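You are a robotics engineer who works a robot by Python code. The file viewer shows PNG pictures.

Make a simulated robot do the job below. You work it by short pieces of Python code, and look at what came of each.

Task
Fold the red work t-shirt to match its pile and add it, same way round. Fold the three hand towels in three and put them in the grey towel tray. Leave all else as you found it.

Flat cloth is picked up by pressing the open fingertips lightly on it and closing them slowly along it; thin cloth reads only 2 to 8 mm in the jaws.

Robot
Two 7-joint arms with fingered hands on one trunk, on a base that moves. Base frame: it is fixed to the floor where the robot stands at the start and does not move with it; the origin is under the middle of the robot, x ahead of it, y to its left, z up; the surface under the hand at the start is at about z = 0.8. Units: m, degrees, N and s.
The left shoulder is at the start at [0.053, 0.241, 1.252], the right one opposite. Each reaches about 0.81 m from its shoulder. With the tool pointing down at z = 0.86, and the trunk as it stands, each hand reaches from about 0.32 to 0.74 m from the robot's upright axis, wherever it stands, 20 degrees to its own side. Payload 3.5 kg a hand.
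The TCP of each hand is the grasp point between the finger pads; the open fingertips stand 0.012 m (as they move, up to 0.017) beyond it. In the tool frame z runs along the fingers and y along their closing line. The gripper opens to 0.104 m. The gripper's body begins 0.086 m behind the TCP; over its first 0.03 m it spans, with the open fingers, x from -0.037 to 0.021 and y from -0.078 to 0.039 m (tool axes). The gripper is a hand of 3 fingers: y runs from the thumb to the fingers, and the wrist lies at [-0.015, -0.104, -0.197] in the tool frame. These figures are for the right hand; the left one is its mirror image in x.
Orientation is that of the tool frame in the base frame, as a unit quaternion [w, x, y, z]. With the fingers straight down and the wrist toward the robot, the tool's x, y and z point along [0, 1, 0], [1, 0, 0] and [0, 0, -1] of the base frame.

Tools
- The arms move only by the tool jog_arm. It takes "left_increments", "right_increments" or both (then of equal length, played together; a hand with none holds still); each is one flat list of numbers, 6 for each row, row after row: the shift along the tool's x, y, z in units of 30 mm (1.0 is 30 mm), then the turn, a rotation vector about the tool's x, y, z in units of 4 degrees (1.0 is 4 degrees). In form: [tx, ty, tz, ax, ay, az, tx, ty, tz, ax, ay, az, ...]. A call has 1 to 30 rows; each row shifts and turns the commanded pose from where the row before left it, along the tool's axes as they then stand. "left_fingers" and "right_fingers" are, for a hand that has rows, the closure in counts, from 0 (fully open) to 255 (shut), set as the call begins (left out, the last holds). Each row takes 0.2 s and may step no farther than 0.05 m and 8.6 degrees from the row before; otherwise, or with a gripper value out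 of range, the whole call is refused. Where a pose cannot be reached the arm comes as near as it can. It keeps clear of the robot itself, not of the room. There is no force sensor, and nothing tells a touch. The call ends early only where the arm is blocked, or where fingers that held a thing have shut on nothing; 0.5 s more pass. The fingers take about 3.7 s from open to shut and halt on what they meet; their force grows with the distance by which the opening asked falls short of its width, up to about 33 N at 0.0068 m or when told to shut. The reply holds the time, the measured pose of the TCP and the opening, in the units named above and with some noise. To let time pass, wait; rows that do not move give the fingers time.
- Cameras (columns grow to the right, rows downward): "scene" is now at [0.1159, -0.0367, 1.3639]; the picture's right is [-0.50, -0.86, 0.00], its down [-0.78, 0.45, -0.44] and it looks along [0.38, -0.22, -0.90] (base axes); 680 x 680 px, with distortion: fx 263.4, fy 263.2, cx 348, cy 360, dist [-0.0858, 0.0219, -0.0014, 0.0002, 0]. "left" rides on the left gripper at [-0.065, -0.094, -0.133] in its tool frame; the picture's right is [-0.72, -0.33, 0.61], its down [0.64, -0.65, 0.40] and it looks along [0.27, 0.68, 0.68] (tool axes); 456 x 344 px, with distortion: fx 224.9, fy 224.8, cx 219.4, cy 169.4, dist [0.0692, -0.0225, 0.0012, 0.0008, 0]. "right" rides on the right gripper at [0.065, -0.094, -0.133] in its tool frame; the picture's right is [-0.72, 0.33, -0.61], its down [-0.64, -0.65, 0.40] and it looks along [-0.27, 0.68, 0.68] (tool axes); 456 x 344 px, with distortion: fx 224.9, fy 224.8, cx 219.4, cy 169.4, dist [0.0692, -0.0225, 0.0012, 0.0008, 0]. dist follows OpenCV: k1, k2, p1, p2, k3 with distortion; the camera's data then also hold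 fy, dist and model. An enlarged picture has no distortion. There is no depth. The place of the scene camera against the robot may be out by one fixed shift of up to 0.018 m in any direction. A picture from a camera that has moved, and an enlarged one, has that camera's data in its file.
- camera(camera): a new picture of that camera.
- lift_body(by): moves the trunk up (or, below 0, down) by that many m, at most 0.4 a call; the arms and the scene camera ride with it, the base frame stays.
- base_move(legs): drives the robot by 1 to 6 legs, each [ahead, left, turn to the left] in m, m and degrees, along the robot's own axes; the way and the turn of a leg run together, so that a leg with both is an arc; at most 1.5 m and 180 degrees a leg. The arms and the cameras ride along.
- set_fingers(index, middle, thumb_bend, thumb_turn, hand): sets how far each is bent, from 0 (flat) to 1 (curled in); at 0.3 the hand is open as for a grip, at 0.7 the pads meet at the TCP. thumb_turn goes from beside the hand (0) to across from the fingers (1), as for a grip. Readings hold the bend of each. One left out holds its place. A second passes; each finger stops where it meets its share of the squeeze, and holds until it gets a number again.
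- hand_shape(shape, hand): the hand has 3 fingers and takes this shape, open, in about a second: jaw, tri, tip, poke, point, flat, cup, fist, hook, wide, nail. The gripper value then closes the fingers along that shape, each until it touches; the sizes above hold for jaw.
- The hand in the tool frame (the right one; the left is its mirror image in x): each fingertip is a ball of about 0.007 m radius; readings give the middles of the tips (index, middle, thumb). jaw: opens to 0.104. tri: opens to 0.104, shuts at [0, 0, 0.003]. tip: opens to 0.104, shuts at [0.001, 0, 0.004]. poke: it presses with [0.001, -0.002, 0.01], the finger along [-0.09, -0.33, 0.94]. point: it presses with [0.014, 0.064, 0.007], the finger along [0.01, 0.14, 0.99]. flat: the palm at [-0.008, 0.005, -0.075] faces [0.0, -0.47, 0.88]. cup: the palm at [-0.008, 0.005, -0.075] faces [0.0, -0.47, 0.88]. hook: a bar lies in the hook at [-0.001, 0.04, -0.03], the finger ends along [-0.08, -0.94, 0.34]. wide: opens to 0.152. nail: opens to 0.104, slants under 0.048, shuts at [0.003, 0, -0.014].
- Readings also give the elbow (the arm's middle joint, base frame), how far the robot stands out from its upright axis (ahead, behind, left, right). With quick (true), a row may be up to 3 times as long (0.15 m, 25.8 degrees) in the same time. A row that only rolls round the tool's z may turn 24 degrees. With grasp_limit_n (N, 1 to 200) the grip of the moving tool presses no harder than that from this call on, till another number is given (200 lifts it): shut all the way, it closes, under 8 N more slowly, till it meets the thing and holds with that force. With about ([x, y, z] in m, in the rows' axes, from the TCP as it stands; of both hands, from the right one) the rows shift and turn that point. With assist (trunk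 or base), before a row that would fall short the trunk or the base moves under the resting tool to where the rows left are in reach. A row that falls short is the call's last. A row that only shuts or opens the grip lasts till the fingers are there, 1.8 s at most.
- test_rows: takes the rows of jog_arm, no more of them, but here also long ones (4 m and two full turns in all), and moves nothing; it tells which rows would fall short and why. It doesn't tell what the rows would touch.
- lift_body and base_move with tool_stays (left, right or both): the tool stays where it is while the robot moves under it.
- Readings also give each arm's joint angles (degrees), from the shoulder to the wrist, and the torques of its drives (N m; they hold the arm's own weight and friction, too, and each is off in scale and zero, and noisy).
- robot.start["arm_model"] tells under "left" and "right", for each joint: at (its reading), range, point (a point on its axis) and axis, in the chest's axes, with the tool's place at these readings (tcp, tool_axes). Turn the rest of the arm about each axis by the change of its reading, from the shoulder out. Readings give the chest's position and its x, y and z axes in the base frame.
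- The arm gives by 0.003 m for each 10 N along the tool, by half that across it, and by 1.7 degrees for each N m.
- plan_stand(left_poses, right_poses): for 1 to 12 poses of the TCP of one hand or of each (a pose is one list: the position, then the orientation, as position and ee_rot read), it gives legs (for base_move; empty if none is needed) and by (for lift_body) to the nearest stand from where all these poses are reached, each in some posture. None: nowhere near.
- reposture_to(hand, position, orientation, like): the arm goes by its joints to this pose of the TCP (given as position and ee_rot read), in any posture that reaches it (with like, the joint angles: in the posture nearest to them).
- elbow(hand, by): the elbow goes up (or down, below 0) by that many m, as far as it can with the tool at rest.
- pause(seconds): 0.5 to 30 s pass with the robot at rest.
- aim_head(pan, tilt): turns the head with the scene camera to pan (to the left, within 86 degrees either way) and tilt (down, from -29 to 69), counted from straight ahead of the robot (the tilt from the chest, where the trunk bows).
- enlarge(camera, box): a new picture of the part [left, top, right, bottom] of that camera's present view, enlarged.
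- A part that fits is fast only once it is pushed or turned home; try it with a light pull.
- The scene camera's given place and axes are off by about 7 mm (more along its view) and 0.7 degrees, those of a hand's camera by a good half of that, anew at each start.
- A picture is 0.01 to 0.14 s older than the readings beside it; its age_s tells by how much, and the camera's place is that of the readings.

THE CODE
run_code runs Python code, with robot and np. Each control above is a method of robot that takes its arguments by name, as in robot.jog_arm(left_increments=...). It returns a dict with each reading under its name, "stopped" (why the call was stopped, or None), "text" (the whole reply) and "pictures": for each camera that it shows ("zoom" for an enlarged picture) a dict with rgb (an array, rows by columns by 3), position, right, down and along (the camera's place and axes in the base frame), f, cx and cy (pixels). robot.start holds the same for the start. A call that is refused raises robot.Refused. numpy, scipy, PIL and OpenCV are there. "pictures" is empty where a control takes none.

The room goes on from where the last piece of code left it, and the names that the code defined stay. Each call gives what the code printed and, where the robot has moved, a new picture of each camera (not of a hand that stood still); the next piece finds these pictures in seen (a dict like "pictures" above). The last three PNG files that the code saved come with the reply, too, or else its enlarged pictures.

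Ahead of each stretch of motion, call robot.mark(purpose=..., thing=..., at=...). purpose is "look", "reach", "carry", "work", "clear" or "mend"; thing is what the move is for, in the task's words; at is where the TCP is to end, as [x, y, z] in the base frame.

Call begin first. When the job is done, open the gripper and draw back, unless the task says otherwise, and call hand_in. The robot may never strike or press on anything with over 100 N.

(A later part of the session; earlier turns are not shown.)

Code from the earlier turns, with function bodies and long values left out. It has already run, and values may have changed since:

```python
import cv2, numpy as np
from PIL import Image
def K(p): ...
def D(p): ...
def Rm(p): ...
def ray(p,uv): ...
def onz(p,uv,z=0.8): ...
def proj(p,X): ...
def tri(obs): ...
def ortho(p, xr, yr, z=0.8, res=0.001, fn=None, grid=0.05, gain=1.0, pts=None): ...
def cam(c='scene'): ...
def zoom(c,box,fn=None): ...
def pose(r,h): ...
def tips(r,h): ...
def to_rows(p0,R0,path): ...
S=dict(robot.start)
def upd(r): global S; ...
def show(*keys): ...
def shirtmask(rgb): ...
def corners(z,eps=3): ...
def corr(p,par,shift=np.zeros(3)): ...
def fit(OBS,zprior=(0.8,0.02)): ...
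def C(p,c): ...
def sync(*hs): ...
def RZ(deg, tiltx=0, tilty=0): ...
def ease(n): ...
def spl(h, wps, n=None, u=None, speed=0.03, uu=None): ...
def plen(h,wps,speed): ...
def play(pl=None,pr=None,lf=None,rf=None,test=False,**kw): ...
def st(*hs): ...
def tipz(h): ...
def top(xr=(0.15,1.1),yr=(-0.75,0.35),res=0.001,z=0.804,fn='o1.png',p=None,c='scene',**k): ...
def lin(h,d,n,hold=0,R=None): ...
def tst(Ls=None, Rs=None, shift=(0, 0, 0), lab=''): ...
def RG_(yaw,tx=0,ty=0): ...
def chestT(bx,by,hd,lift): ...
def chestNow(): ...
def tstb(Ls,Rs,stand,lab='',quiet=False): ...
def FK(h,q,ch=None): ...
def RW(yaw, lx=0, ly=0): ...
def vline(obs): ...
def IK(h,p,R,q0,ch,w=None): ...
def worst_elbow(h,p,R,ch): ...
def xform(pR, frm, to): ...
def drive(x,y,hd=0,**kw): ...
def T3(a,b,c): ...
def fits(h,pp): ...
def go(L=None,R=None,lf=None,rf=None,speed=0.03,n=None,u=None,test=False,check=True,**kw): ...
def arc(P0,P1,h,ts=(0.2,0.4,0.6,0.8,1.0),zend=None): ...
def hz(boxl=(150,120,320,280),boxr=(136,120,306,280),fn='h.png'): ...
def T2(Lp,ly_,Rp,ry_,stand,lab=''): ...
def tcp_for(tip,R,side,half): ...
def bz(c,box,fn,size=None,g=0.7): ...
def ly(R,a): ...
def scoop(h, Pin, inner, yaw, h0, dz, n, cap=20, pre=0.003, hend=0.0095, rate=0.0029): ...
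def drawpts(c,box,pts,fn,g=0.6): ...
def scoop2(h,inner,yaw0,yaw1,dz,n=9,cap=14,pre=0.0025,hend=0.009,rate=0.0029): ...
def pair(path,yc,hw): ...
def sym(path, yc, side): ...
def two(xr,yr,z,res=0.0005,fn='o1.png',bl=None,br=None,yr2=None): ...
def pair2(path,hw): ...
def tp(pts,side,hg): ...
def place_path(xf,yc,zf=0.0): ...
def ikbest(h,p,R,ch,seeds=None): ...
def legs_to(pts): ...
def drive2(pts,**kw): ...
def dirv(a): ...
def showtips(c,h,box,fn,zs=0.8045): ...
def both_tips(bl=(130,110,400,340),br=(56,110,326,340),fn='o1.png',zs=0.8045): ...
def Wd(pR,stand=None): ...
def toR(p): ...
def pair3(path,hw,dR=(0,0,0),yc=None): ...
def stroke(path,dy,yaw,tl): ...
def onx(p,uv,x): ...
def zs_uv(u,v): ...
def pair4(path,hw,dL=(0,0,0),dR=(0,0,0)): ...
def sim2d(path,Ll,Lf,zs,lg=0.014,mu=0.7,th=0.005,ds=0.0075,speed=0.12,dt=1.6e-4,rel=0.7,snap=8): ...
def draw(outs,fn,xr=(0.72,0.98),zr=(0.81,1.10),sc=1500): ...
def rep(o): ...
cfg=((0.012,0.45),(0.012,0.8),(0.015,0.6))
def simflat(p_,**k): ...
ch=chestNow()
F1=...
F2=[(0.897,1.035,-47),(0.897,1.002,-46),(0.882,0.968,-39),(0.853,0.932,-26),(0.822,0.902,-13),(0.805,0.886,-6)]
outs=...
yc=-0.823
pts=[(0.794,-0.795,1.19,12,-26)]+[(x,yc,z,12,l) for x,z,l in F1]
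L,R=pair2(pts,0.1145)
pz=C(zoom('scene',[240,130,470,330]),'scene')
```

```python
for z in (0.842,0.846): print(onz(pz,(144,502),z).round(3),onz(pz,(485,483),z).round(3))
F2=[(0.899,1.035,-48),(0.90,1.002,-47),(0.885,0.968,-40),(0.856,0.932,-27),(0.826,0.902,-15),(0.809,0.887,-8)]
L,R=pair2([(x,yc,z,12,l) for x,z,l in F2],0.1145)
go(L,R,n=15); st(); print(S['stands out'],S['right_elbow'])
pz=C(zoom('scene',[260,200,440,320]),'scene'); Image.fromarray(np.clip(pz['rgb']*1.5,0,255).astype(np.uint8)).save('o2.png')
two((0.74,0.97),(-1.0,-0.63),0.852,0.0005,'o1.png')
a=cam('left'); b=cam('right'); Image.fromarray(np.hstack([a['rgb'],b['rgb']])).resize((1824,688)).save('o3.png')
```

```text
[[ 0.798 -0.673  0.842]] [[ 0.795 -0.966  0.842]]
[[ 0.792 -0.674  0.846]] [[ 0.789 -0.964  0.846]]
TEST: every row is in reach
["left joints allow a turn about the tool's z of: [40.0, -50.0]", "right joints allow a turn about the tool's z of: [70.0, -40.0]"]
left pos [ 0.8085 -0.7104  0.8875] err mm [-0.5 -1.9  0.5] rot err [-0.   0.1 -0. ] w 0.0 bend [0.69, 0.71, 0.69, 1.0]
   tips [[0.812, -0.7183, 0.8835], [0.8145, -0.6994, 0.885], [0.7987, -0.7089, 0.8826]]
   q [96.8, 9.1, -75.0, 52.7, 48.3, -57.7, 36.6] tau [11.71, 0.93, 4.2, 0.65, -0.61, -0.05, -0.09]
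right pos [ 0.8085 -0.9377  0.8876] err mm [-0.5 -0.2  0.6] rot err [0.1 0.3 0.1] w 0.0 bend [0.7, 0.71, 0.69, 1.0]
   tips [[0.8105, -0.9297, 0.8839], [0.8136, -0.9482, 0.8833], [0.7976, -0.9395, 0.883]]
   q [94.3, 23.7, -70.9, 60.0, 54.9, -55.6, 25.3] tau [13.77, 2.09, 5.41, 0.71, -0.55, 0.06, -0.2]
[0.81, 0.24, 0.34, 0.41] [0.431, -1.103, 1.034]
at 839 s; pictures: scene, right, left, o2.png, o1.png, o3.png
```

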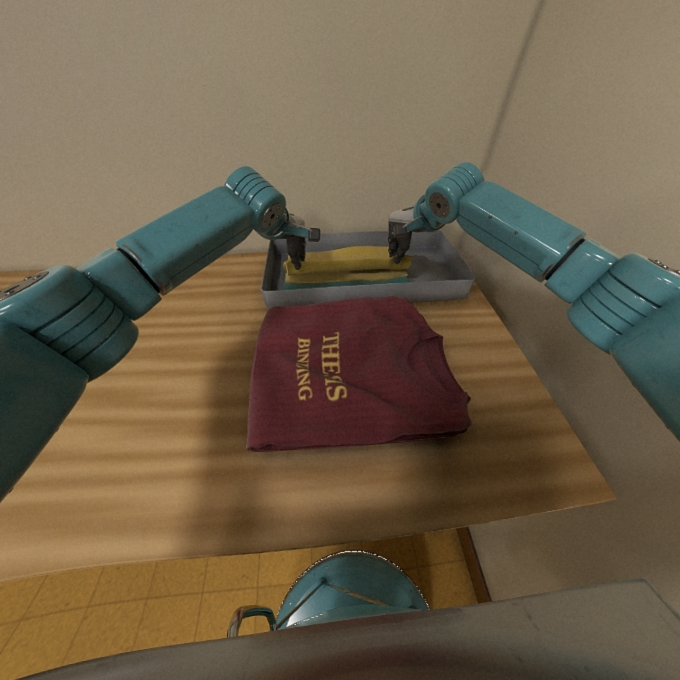

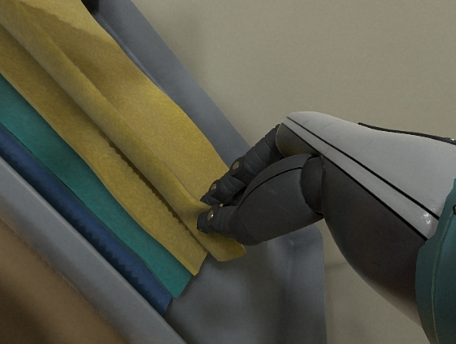

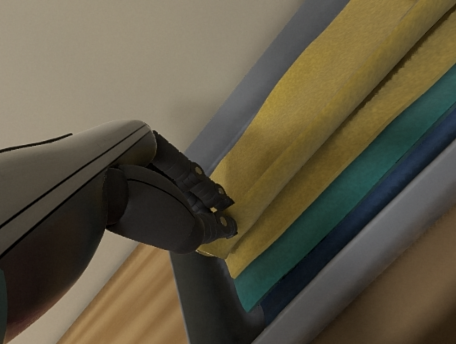

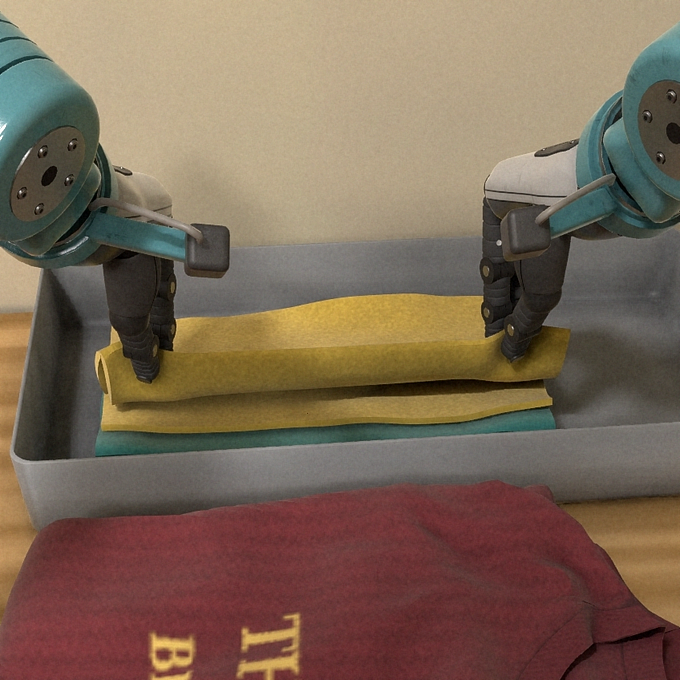

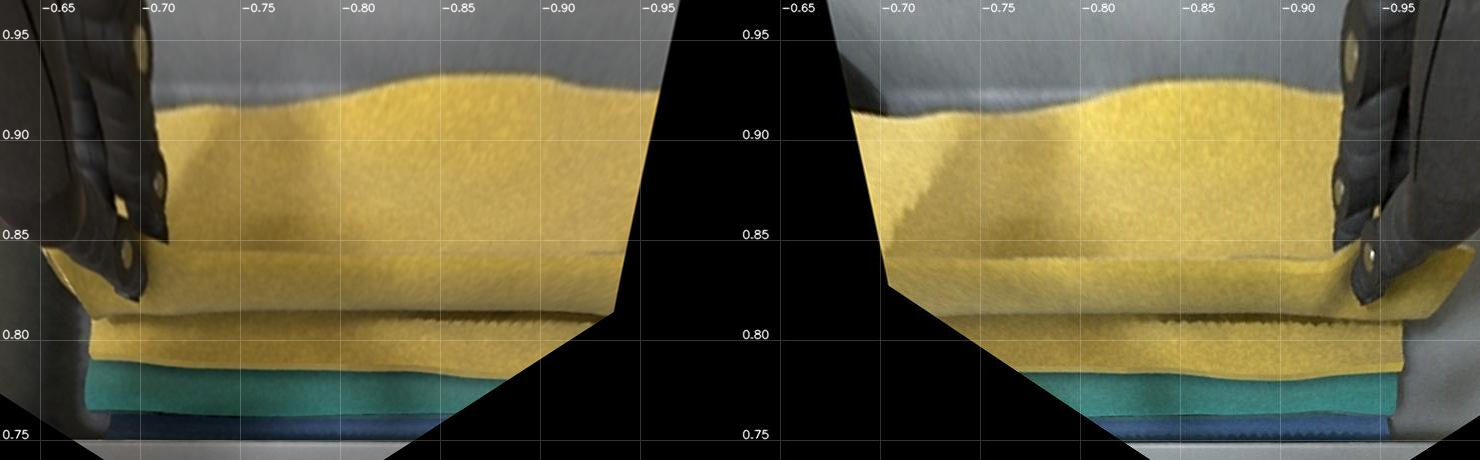

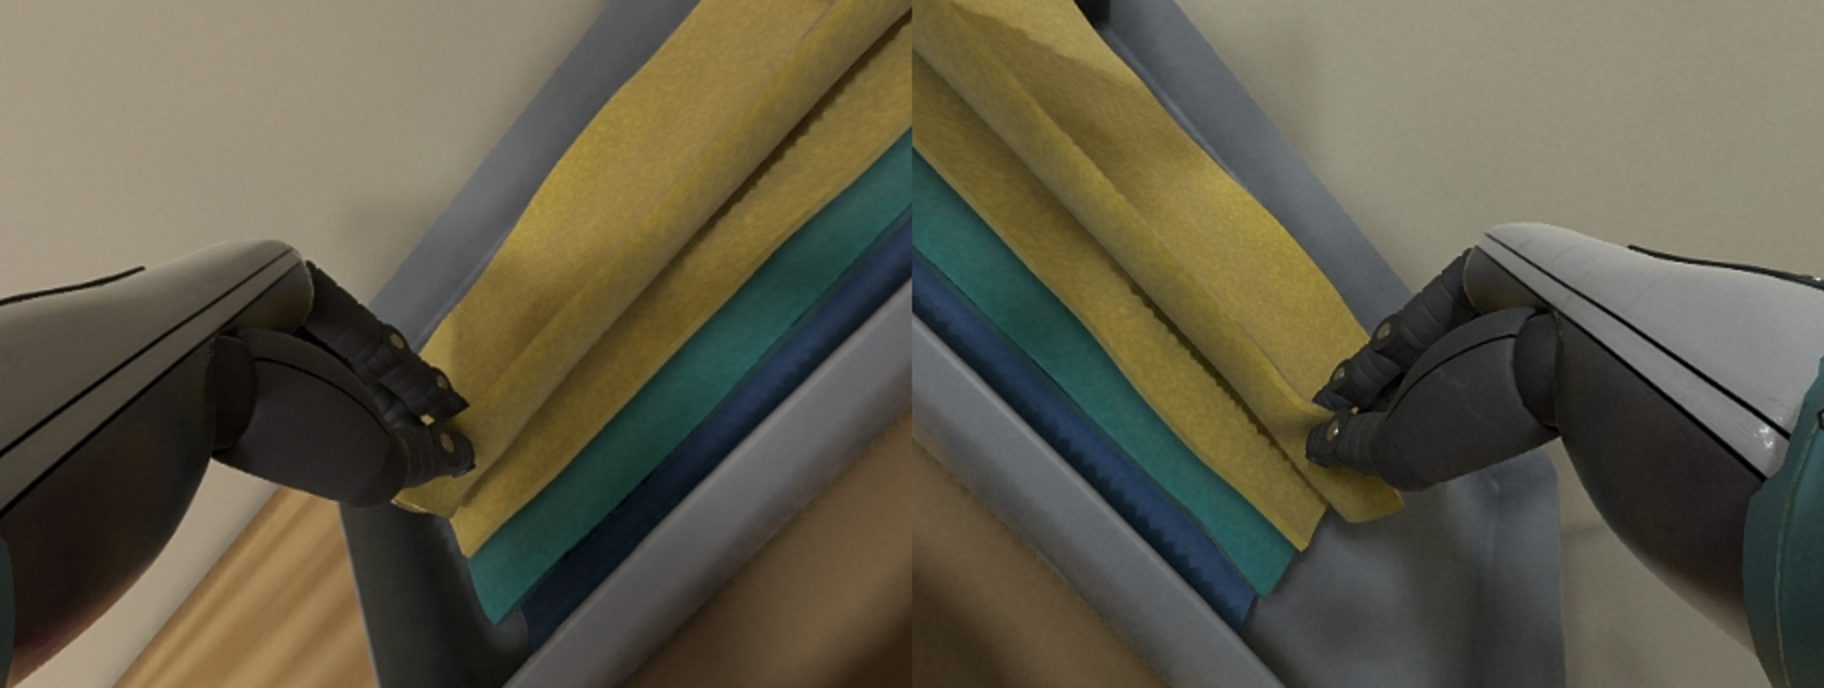

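```python
robot.mark(purpose='clear',thing='yellow hand towel',at=[0.79,-0.823,1.0])
L,R=pair2([(0.805,yc,0.887,12,-7)],0.1145)
play(lin('left',(-0.004,0,0),3,hold=3),lin('right',(-0.004,0,0),3,hold=3),lf=170,rf=170)
L,R=pair2([(0.80,yc,0.915,12,-7),(0.80,yc,0.96,12,-9),(0.80,yc,1.0,12,-12)],0.1145)
print([round(worst_elbow('right',w[0],w[1],ch)[0],3) for w in R])
go(L,R,lf=110,rf=110,n=8); st(); print(S['stands out'],S['right_elbow'])
pz=C(zoom('scene',[255,200,485,320]),'scene'); Image.fromarray(np.clip(pz['rgb']*1.5,0,255).astype(np.uint8)).save('o2.png')
two((0.73,1.0),(-1.03,-0.61),0.85,0.0005,'o1.png')
a=cam('left'); b=cam('right'); Image.fromarray(np.hstack([a['rgb'],b['rgb']])).resize((1824,688)).save('o3.png')
```

```text
["left joints allow a turn about the tool's z of: [40.0, -50.0]", "right joints allow a turn about the tool's z of: [70.0, -40.0]"]
[np.float64(-1.114), np.float64(-1.117), np.float64(-1.121)]
TEST: every row is in reach
["left joints allow a turn about the tool's z of: [50.0, -50.0]", "right joints allow a turn about the tool's z of: [80.0, -50.0]"]
left pos [ 0.7992 -0.7087  1.0007] err mm [-0.8 -0.2  0.7] rot err [0.  0.1 0.1] w 0.0578 bend [0.48, 0.47, 0.49, 1.0]
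   tips [[0.833, -0.7219, 1.0048], [0.8379, -0.7055, 1.0052], [0.7643, -0.7006, 0.9898]]
   q [106.4, 11.5, -72.2, 59.2, 51.0, -66.4, 36.7] tau [11.61, -0.65, 4.9, 1.58, -0.1, 0.47, 0.07]
right pos [ 0.7991 -0.9385  1.0007] err mm [-0.9 -1.   0.7] rot err [ 0.2 -0.1 -0.1] w 0.0578 bend [0.47, 0.47, 0.49, 1.0]
   tips [[0.8333, -0.9249, 1.0043], [0.8364, -0.9418, 1.0054], [0.7636, -0.9462, 0.9893]]
   q [104.1, 25.9, -68.7, 65.7, 57.1, -64.5, 25.9] tau [12.91, -0.19, 5.87, 2.01, -0.19, 0.61, 0.03]
[0.82, 0.24, 0.35, 0.42] [0.43, -1.114, 1.084]
at 843 s; pictures: scene, right, left, o2.png, o1.png, o3.png
```

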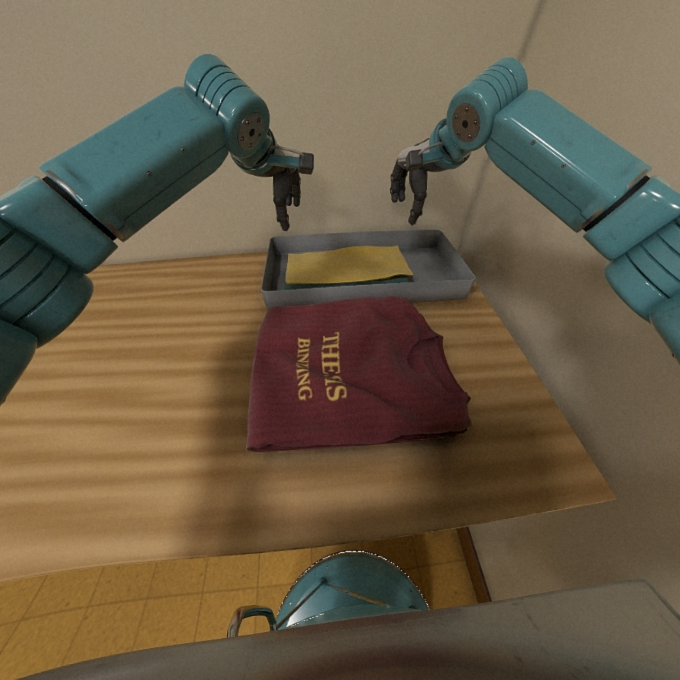

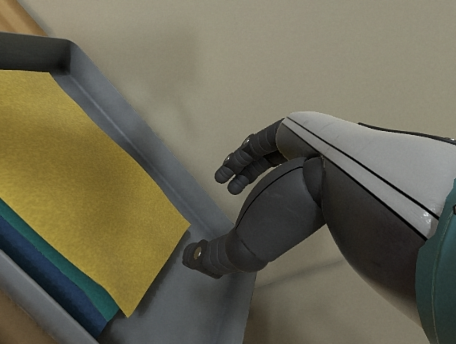

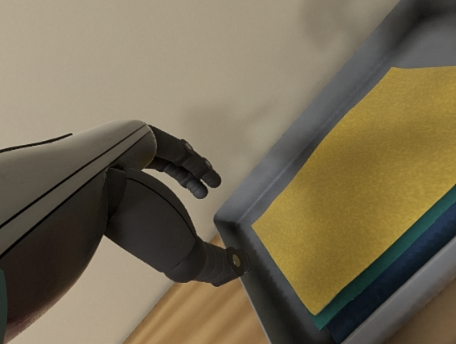

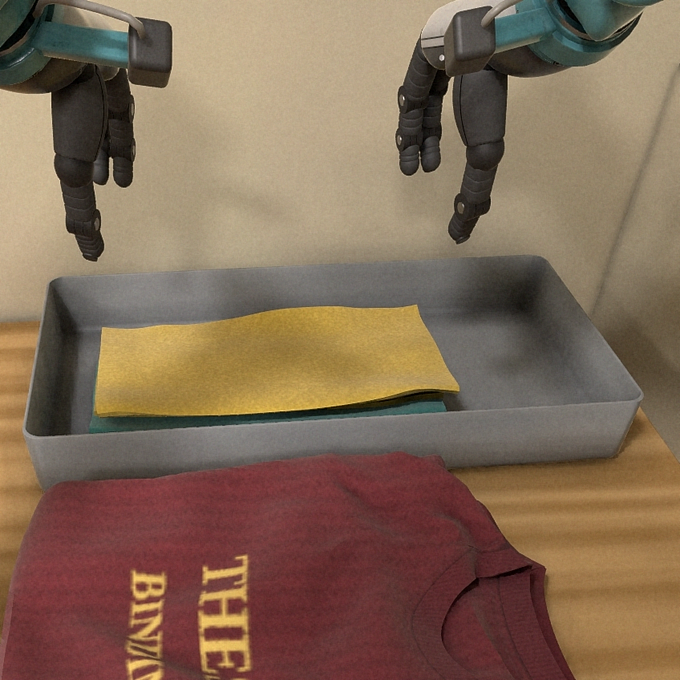

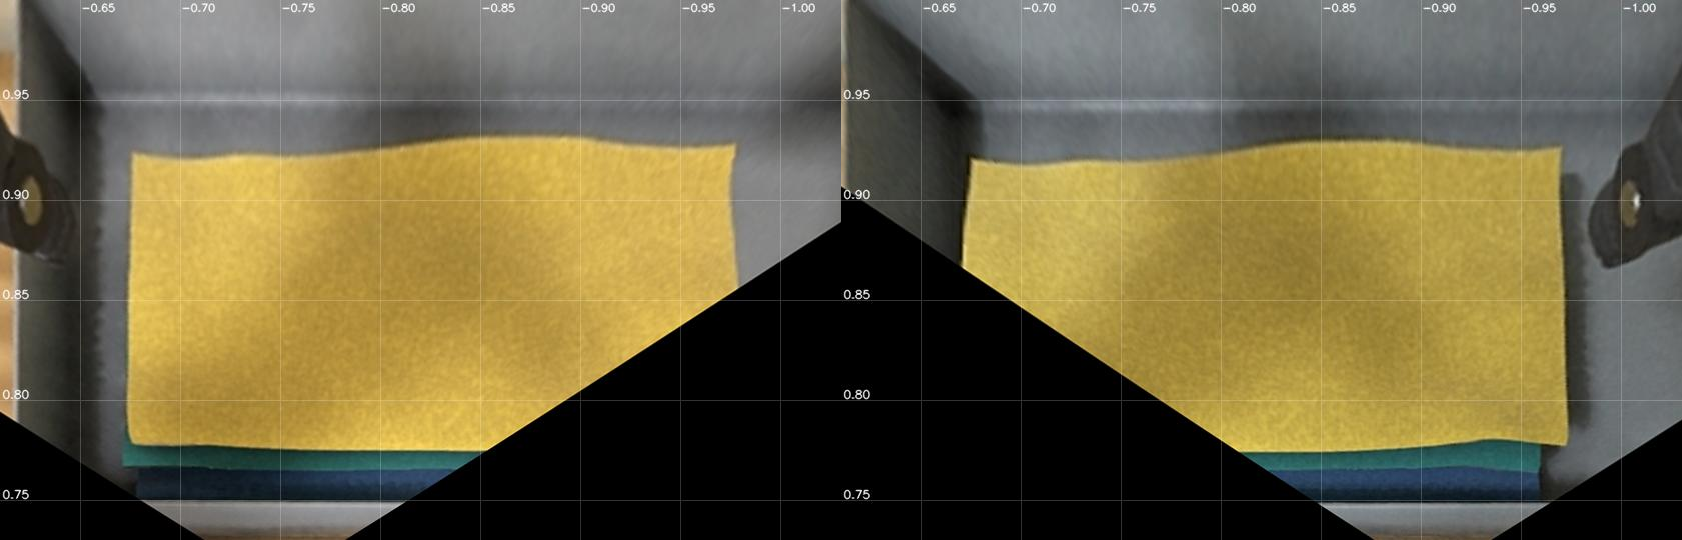

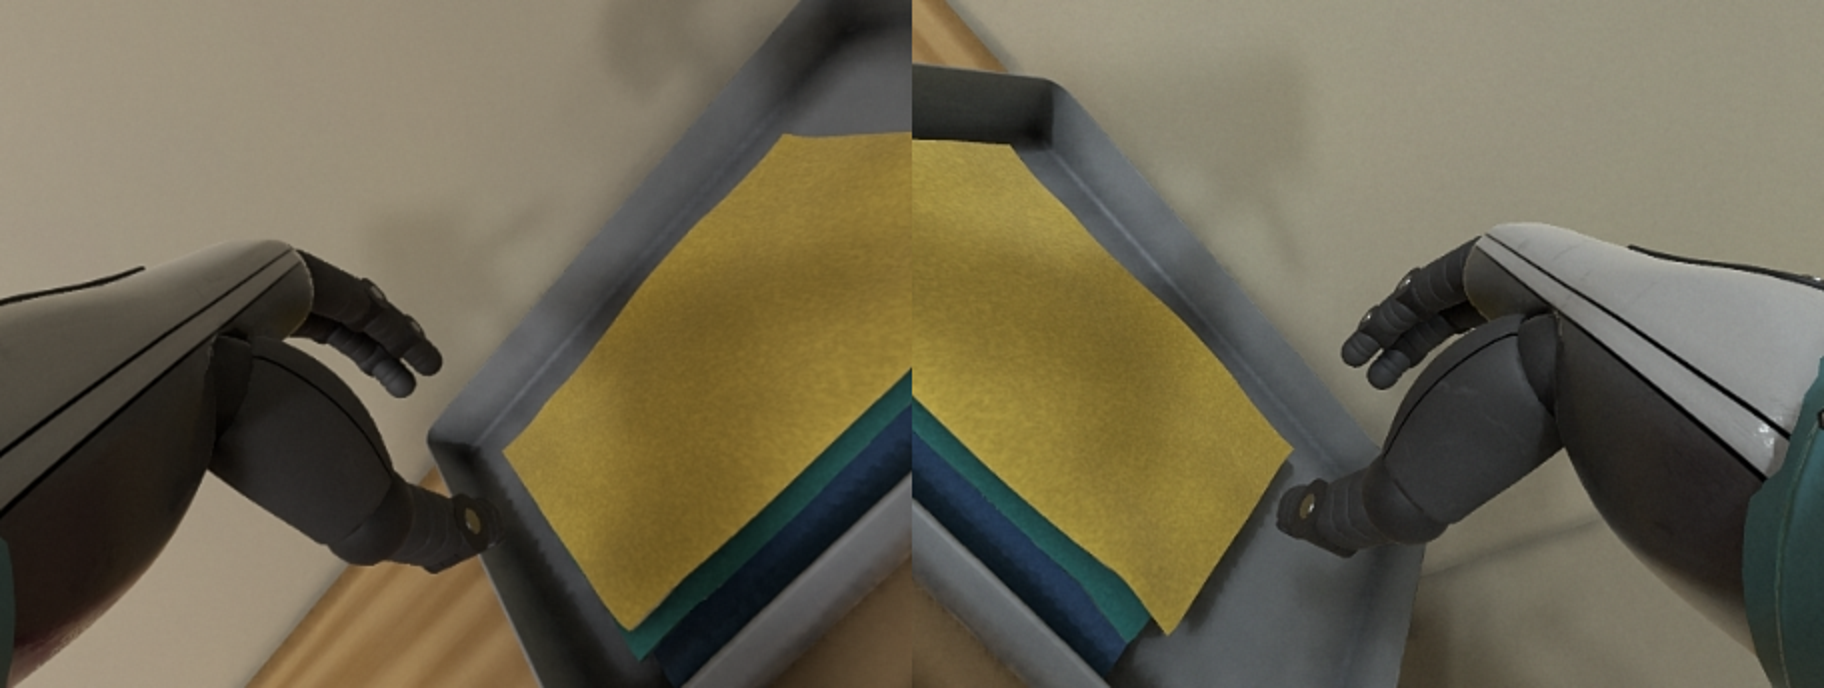

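```python
p=zoom('scene',[225,250,495,480]); Image.fromarray(np.clip(p['rgb']*1.5,0,255).astype(np.uint8)).resize((1360,1360),Image.LANCZOS).save('o2.png')
top((0.33,0.76),(-1.02,-0.56),0.0005,0.872,'o1.png',p)
```

```text
at 843 s; pictures: o2.png, o1.png
```

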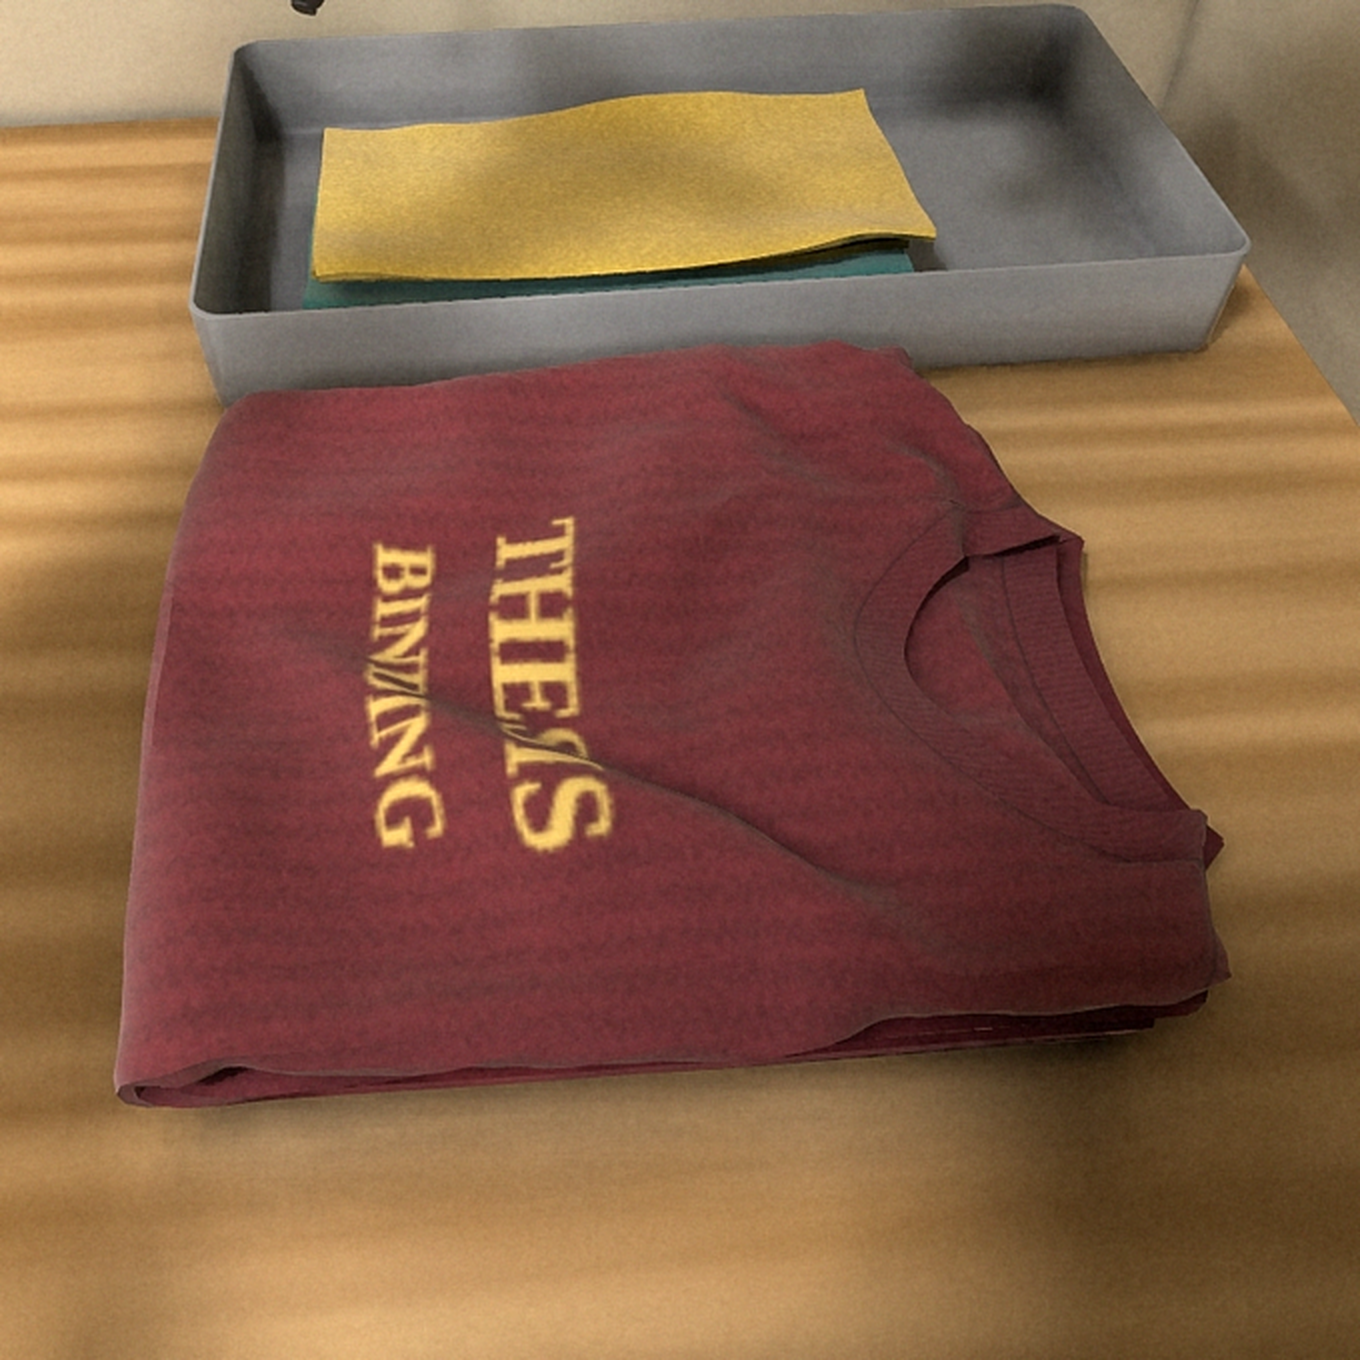

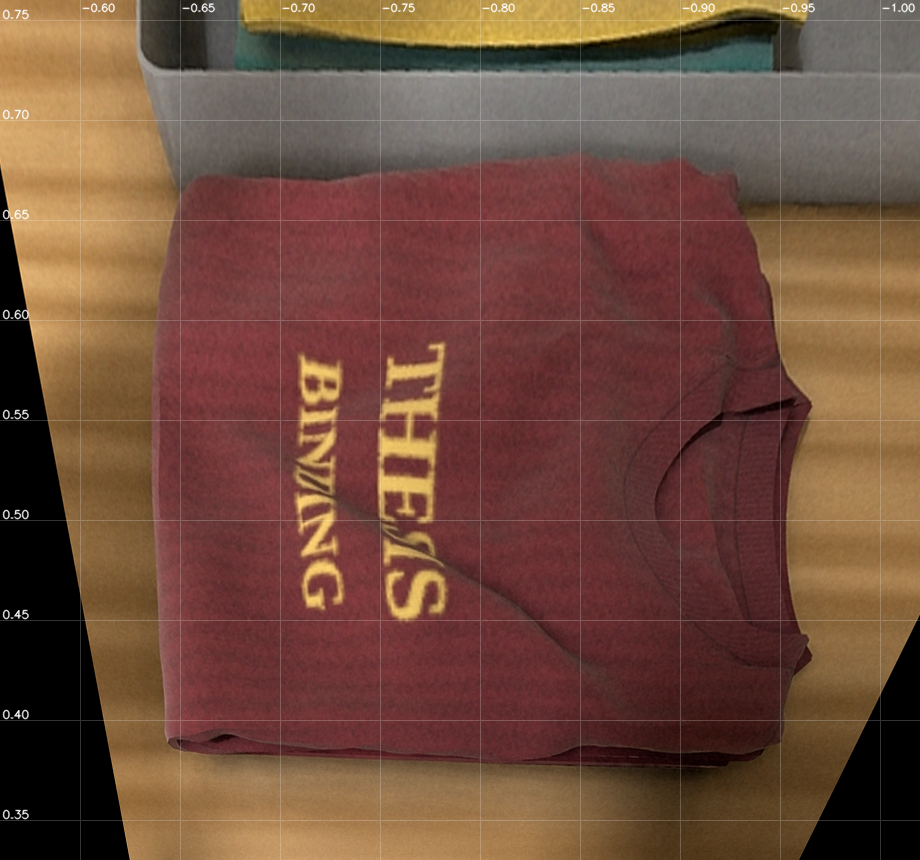

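```python
robot.mark(purpose='clear',thing='yellow hand towel',at=[0.775,-0.80,1.09])
L,R=pair2([(0.79,-0.812,1.045,12,-13),(0.775,-0.80,1.09,12,-14)],0.1145)
print([round(worst_elbow('right',w[0],w[1],ch)[0],3) for w in R])
go(L,R,lf=0,rf=0,n=8); st(); print(S['stands out'],S['right_elbow'])
```

```text
[np.float64(-1.117), np.float64(-1.113)]
TEST: every row is in reach
["left joints allow a turn about the tool's z of: [50.0, -60.0]", "right joints allow a turn about the tool's z of: [70.0, -50.0]"]
left pos [ 0.7746 -0.6856  1.0905] err mm [-0.4 -0.1  0.5] rot err [-0.1  0.1 -0.1] w 0.0983 bend [0.31, 0.3, 0.33, 0.97]
   tips [[0.8273, -0.7029, 1.101], [0.833, -0.6872, 1.1024], [0.7195, -0.6734, 1.0733]]
   q [113.8, 15.7, -67.9, 65.1, 54.6, -74.8, 34.9] tau [11.24, -1.42, 4.81, 0.93, -0.2, 0.47, 0.11]
right pos [ 0.7745 -0.9156  1.0906] err mm [-0.5 -1.1  0.6] rot err [ 0.1 -0.2 -0.1] w 0.097 bend [0.31, 0.3, 0.33, 0.97]
   tips [[0.8287, -0.898, 1.1027], [0.8329, -0.9135, 1.1026], [0.7193, -0.9282, 1.0738]]
   q [113.7, 24.2, -68.3, 67.9, 60.0, -72.4, 28.6] tau [13.19, -0.62, 5.98, 1.09, -0.23, 0.51, 0.05]
[0.81, 0.24, 0.37, 0.42] [0.428, -1.106, 1.13]
at 845 s; pictures: scene, right, left
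```

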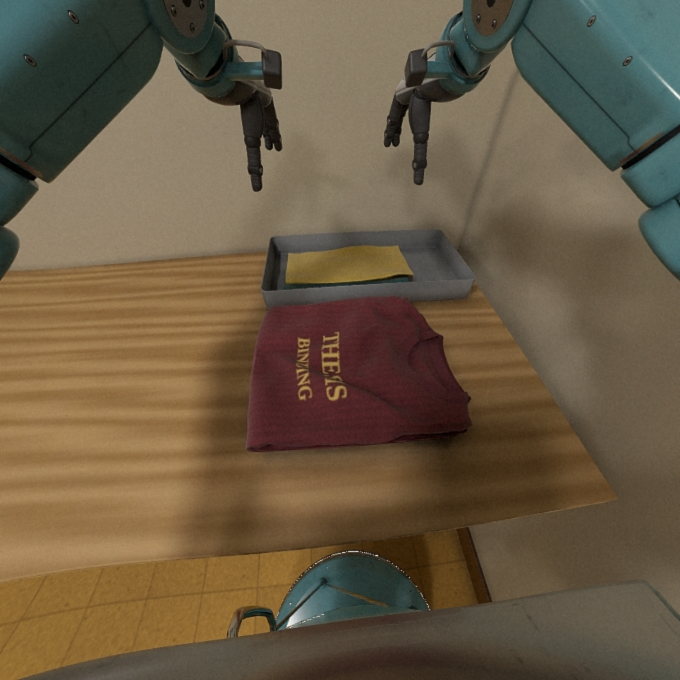

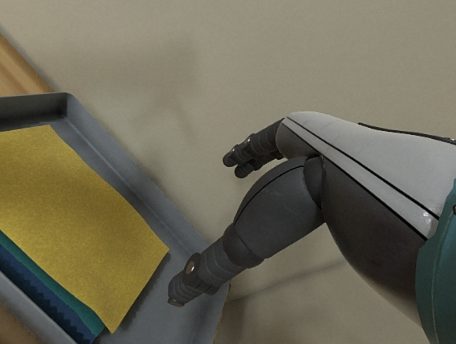

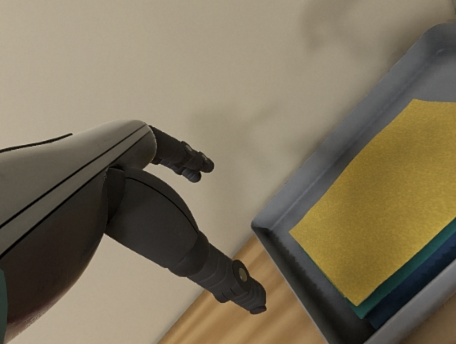

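Request:
hand_in()

```text
Handed in.
```

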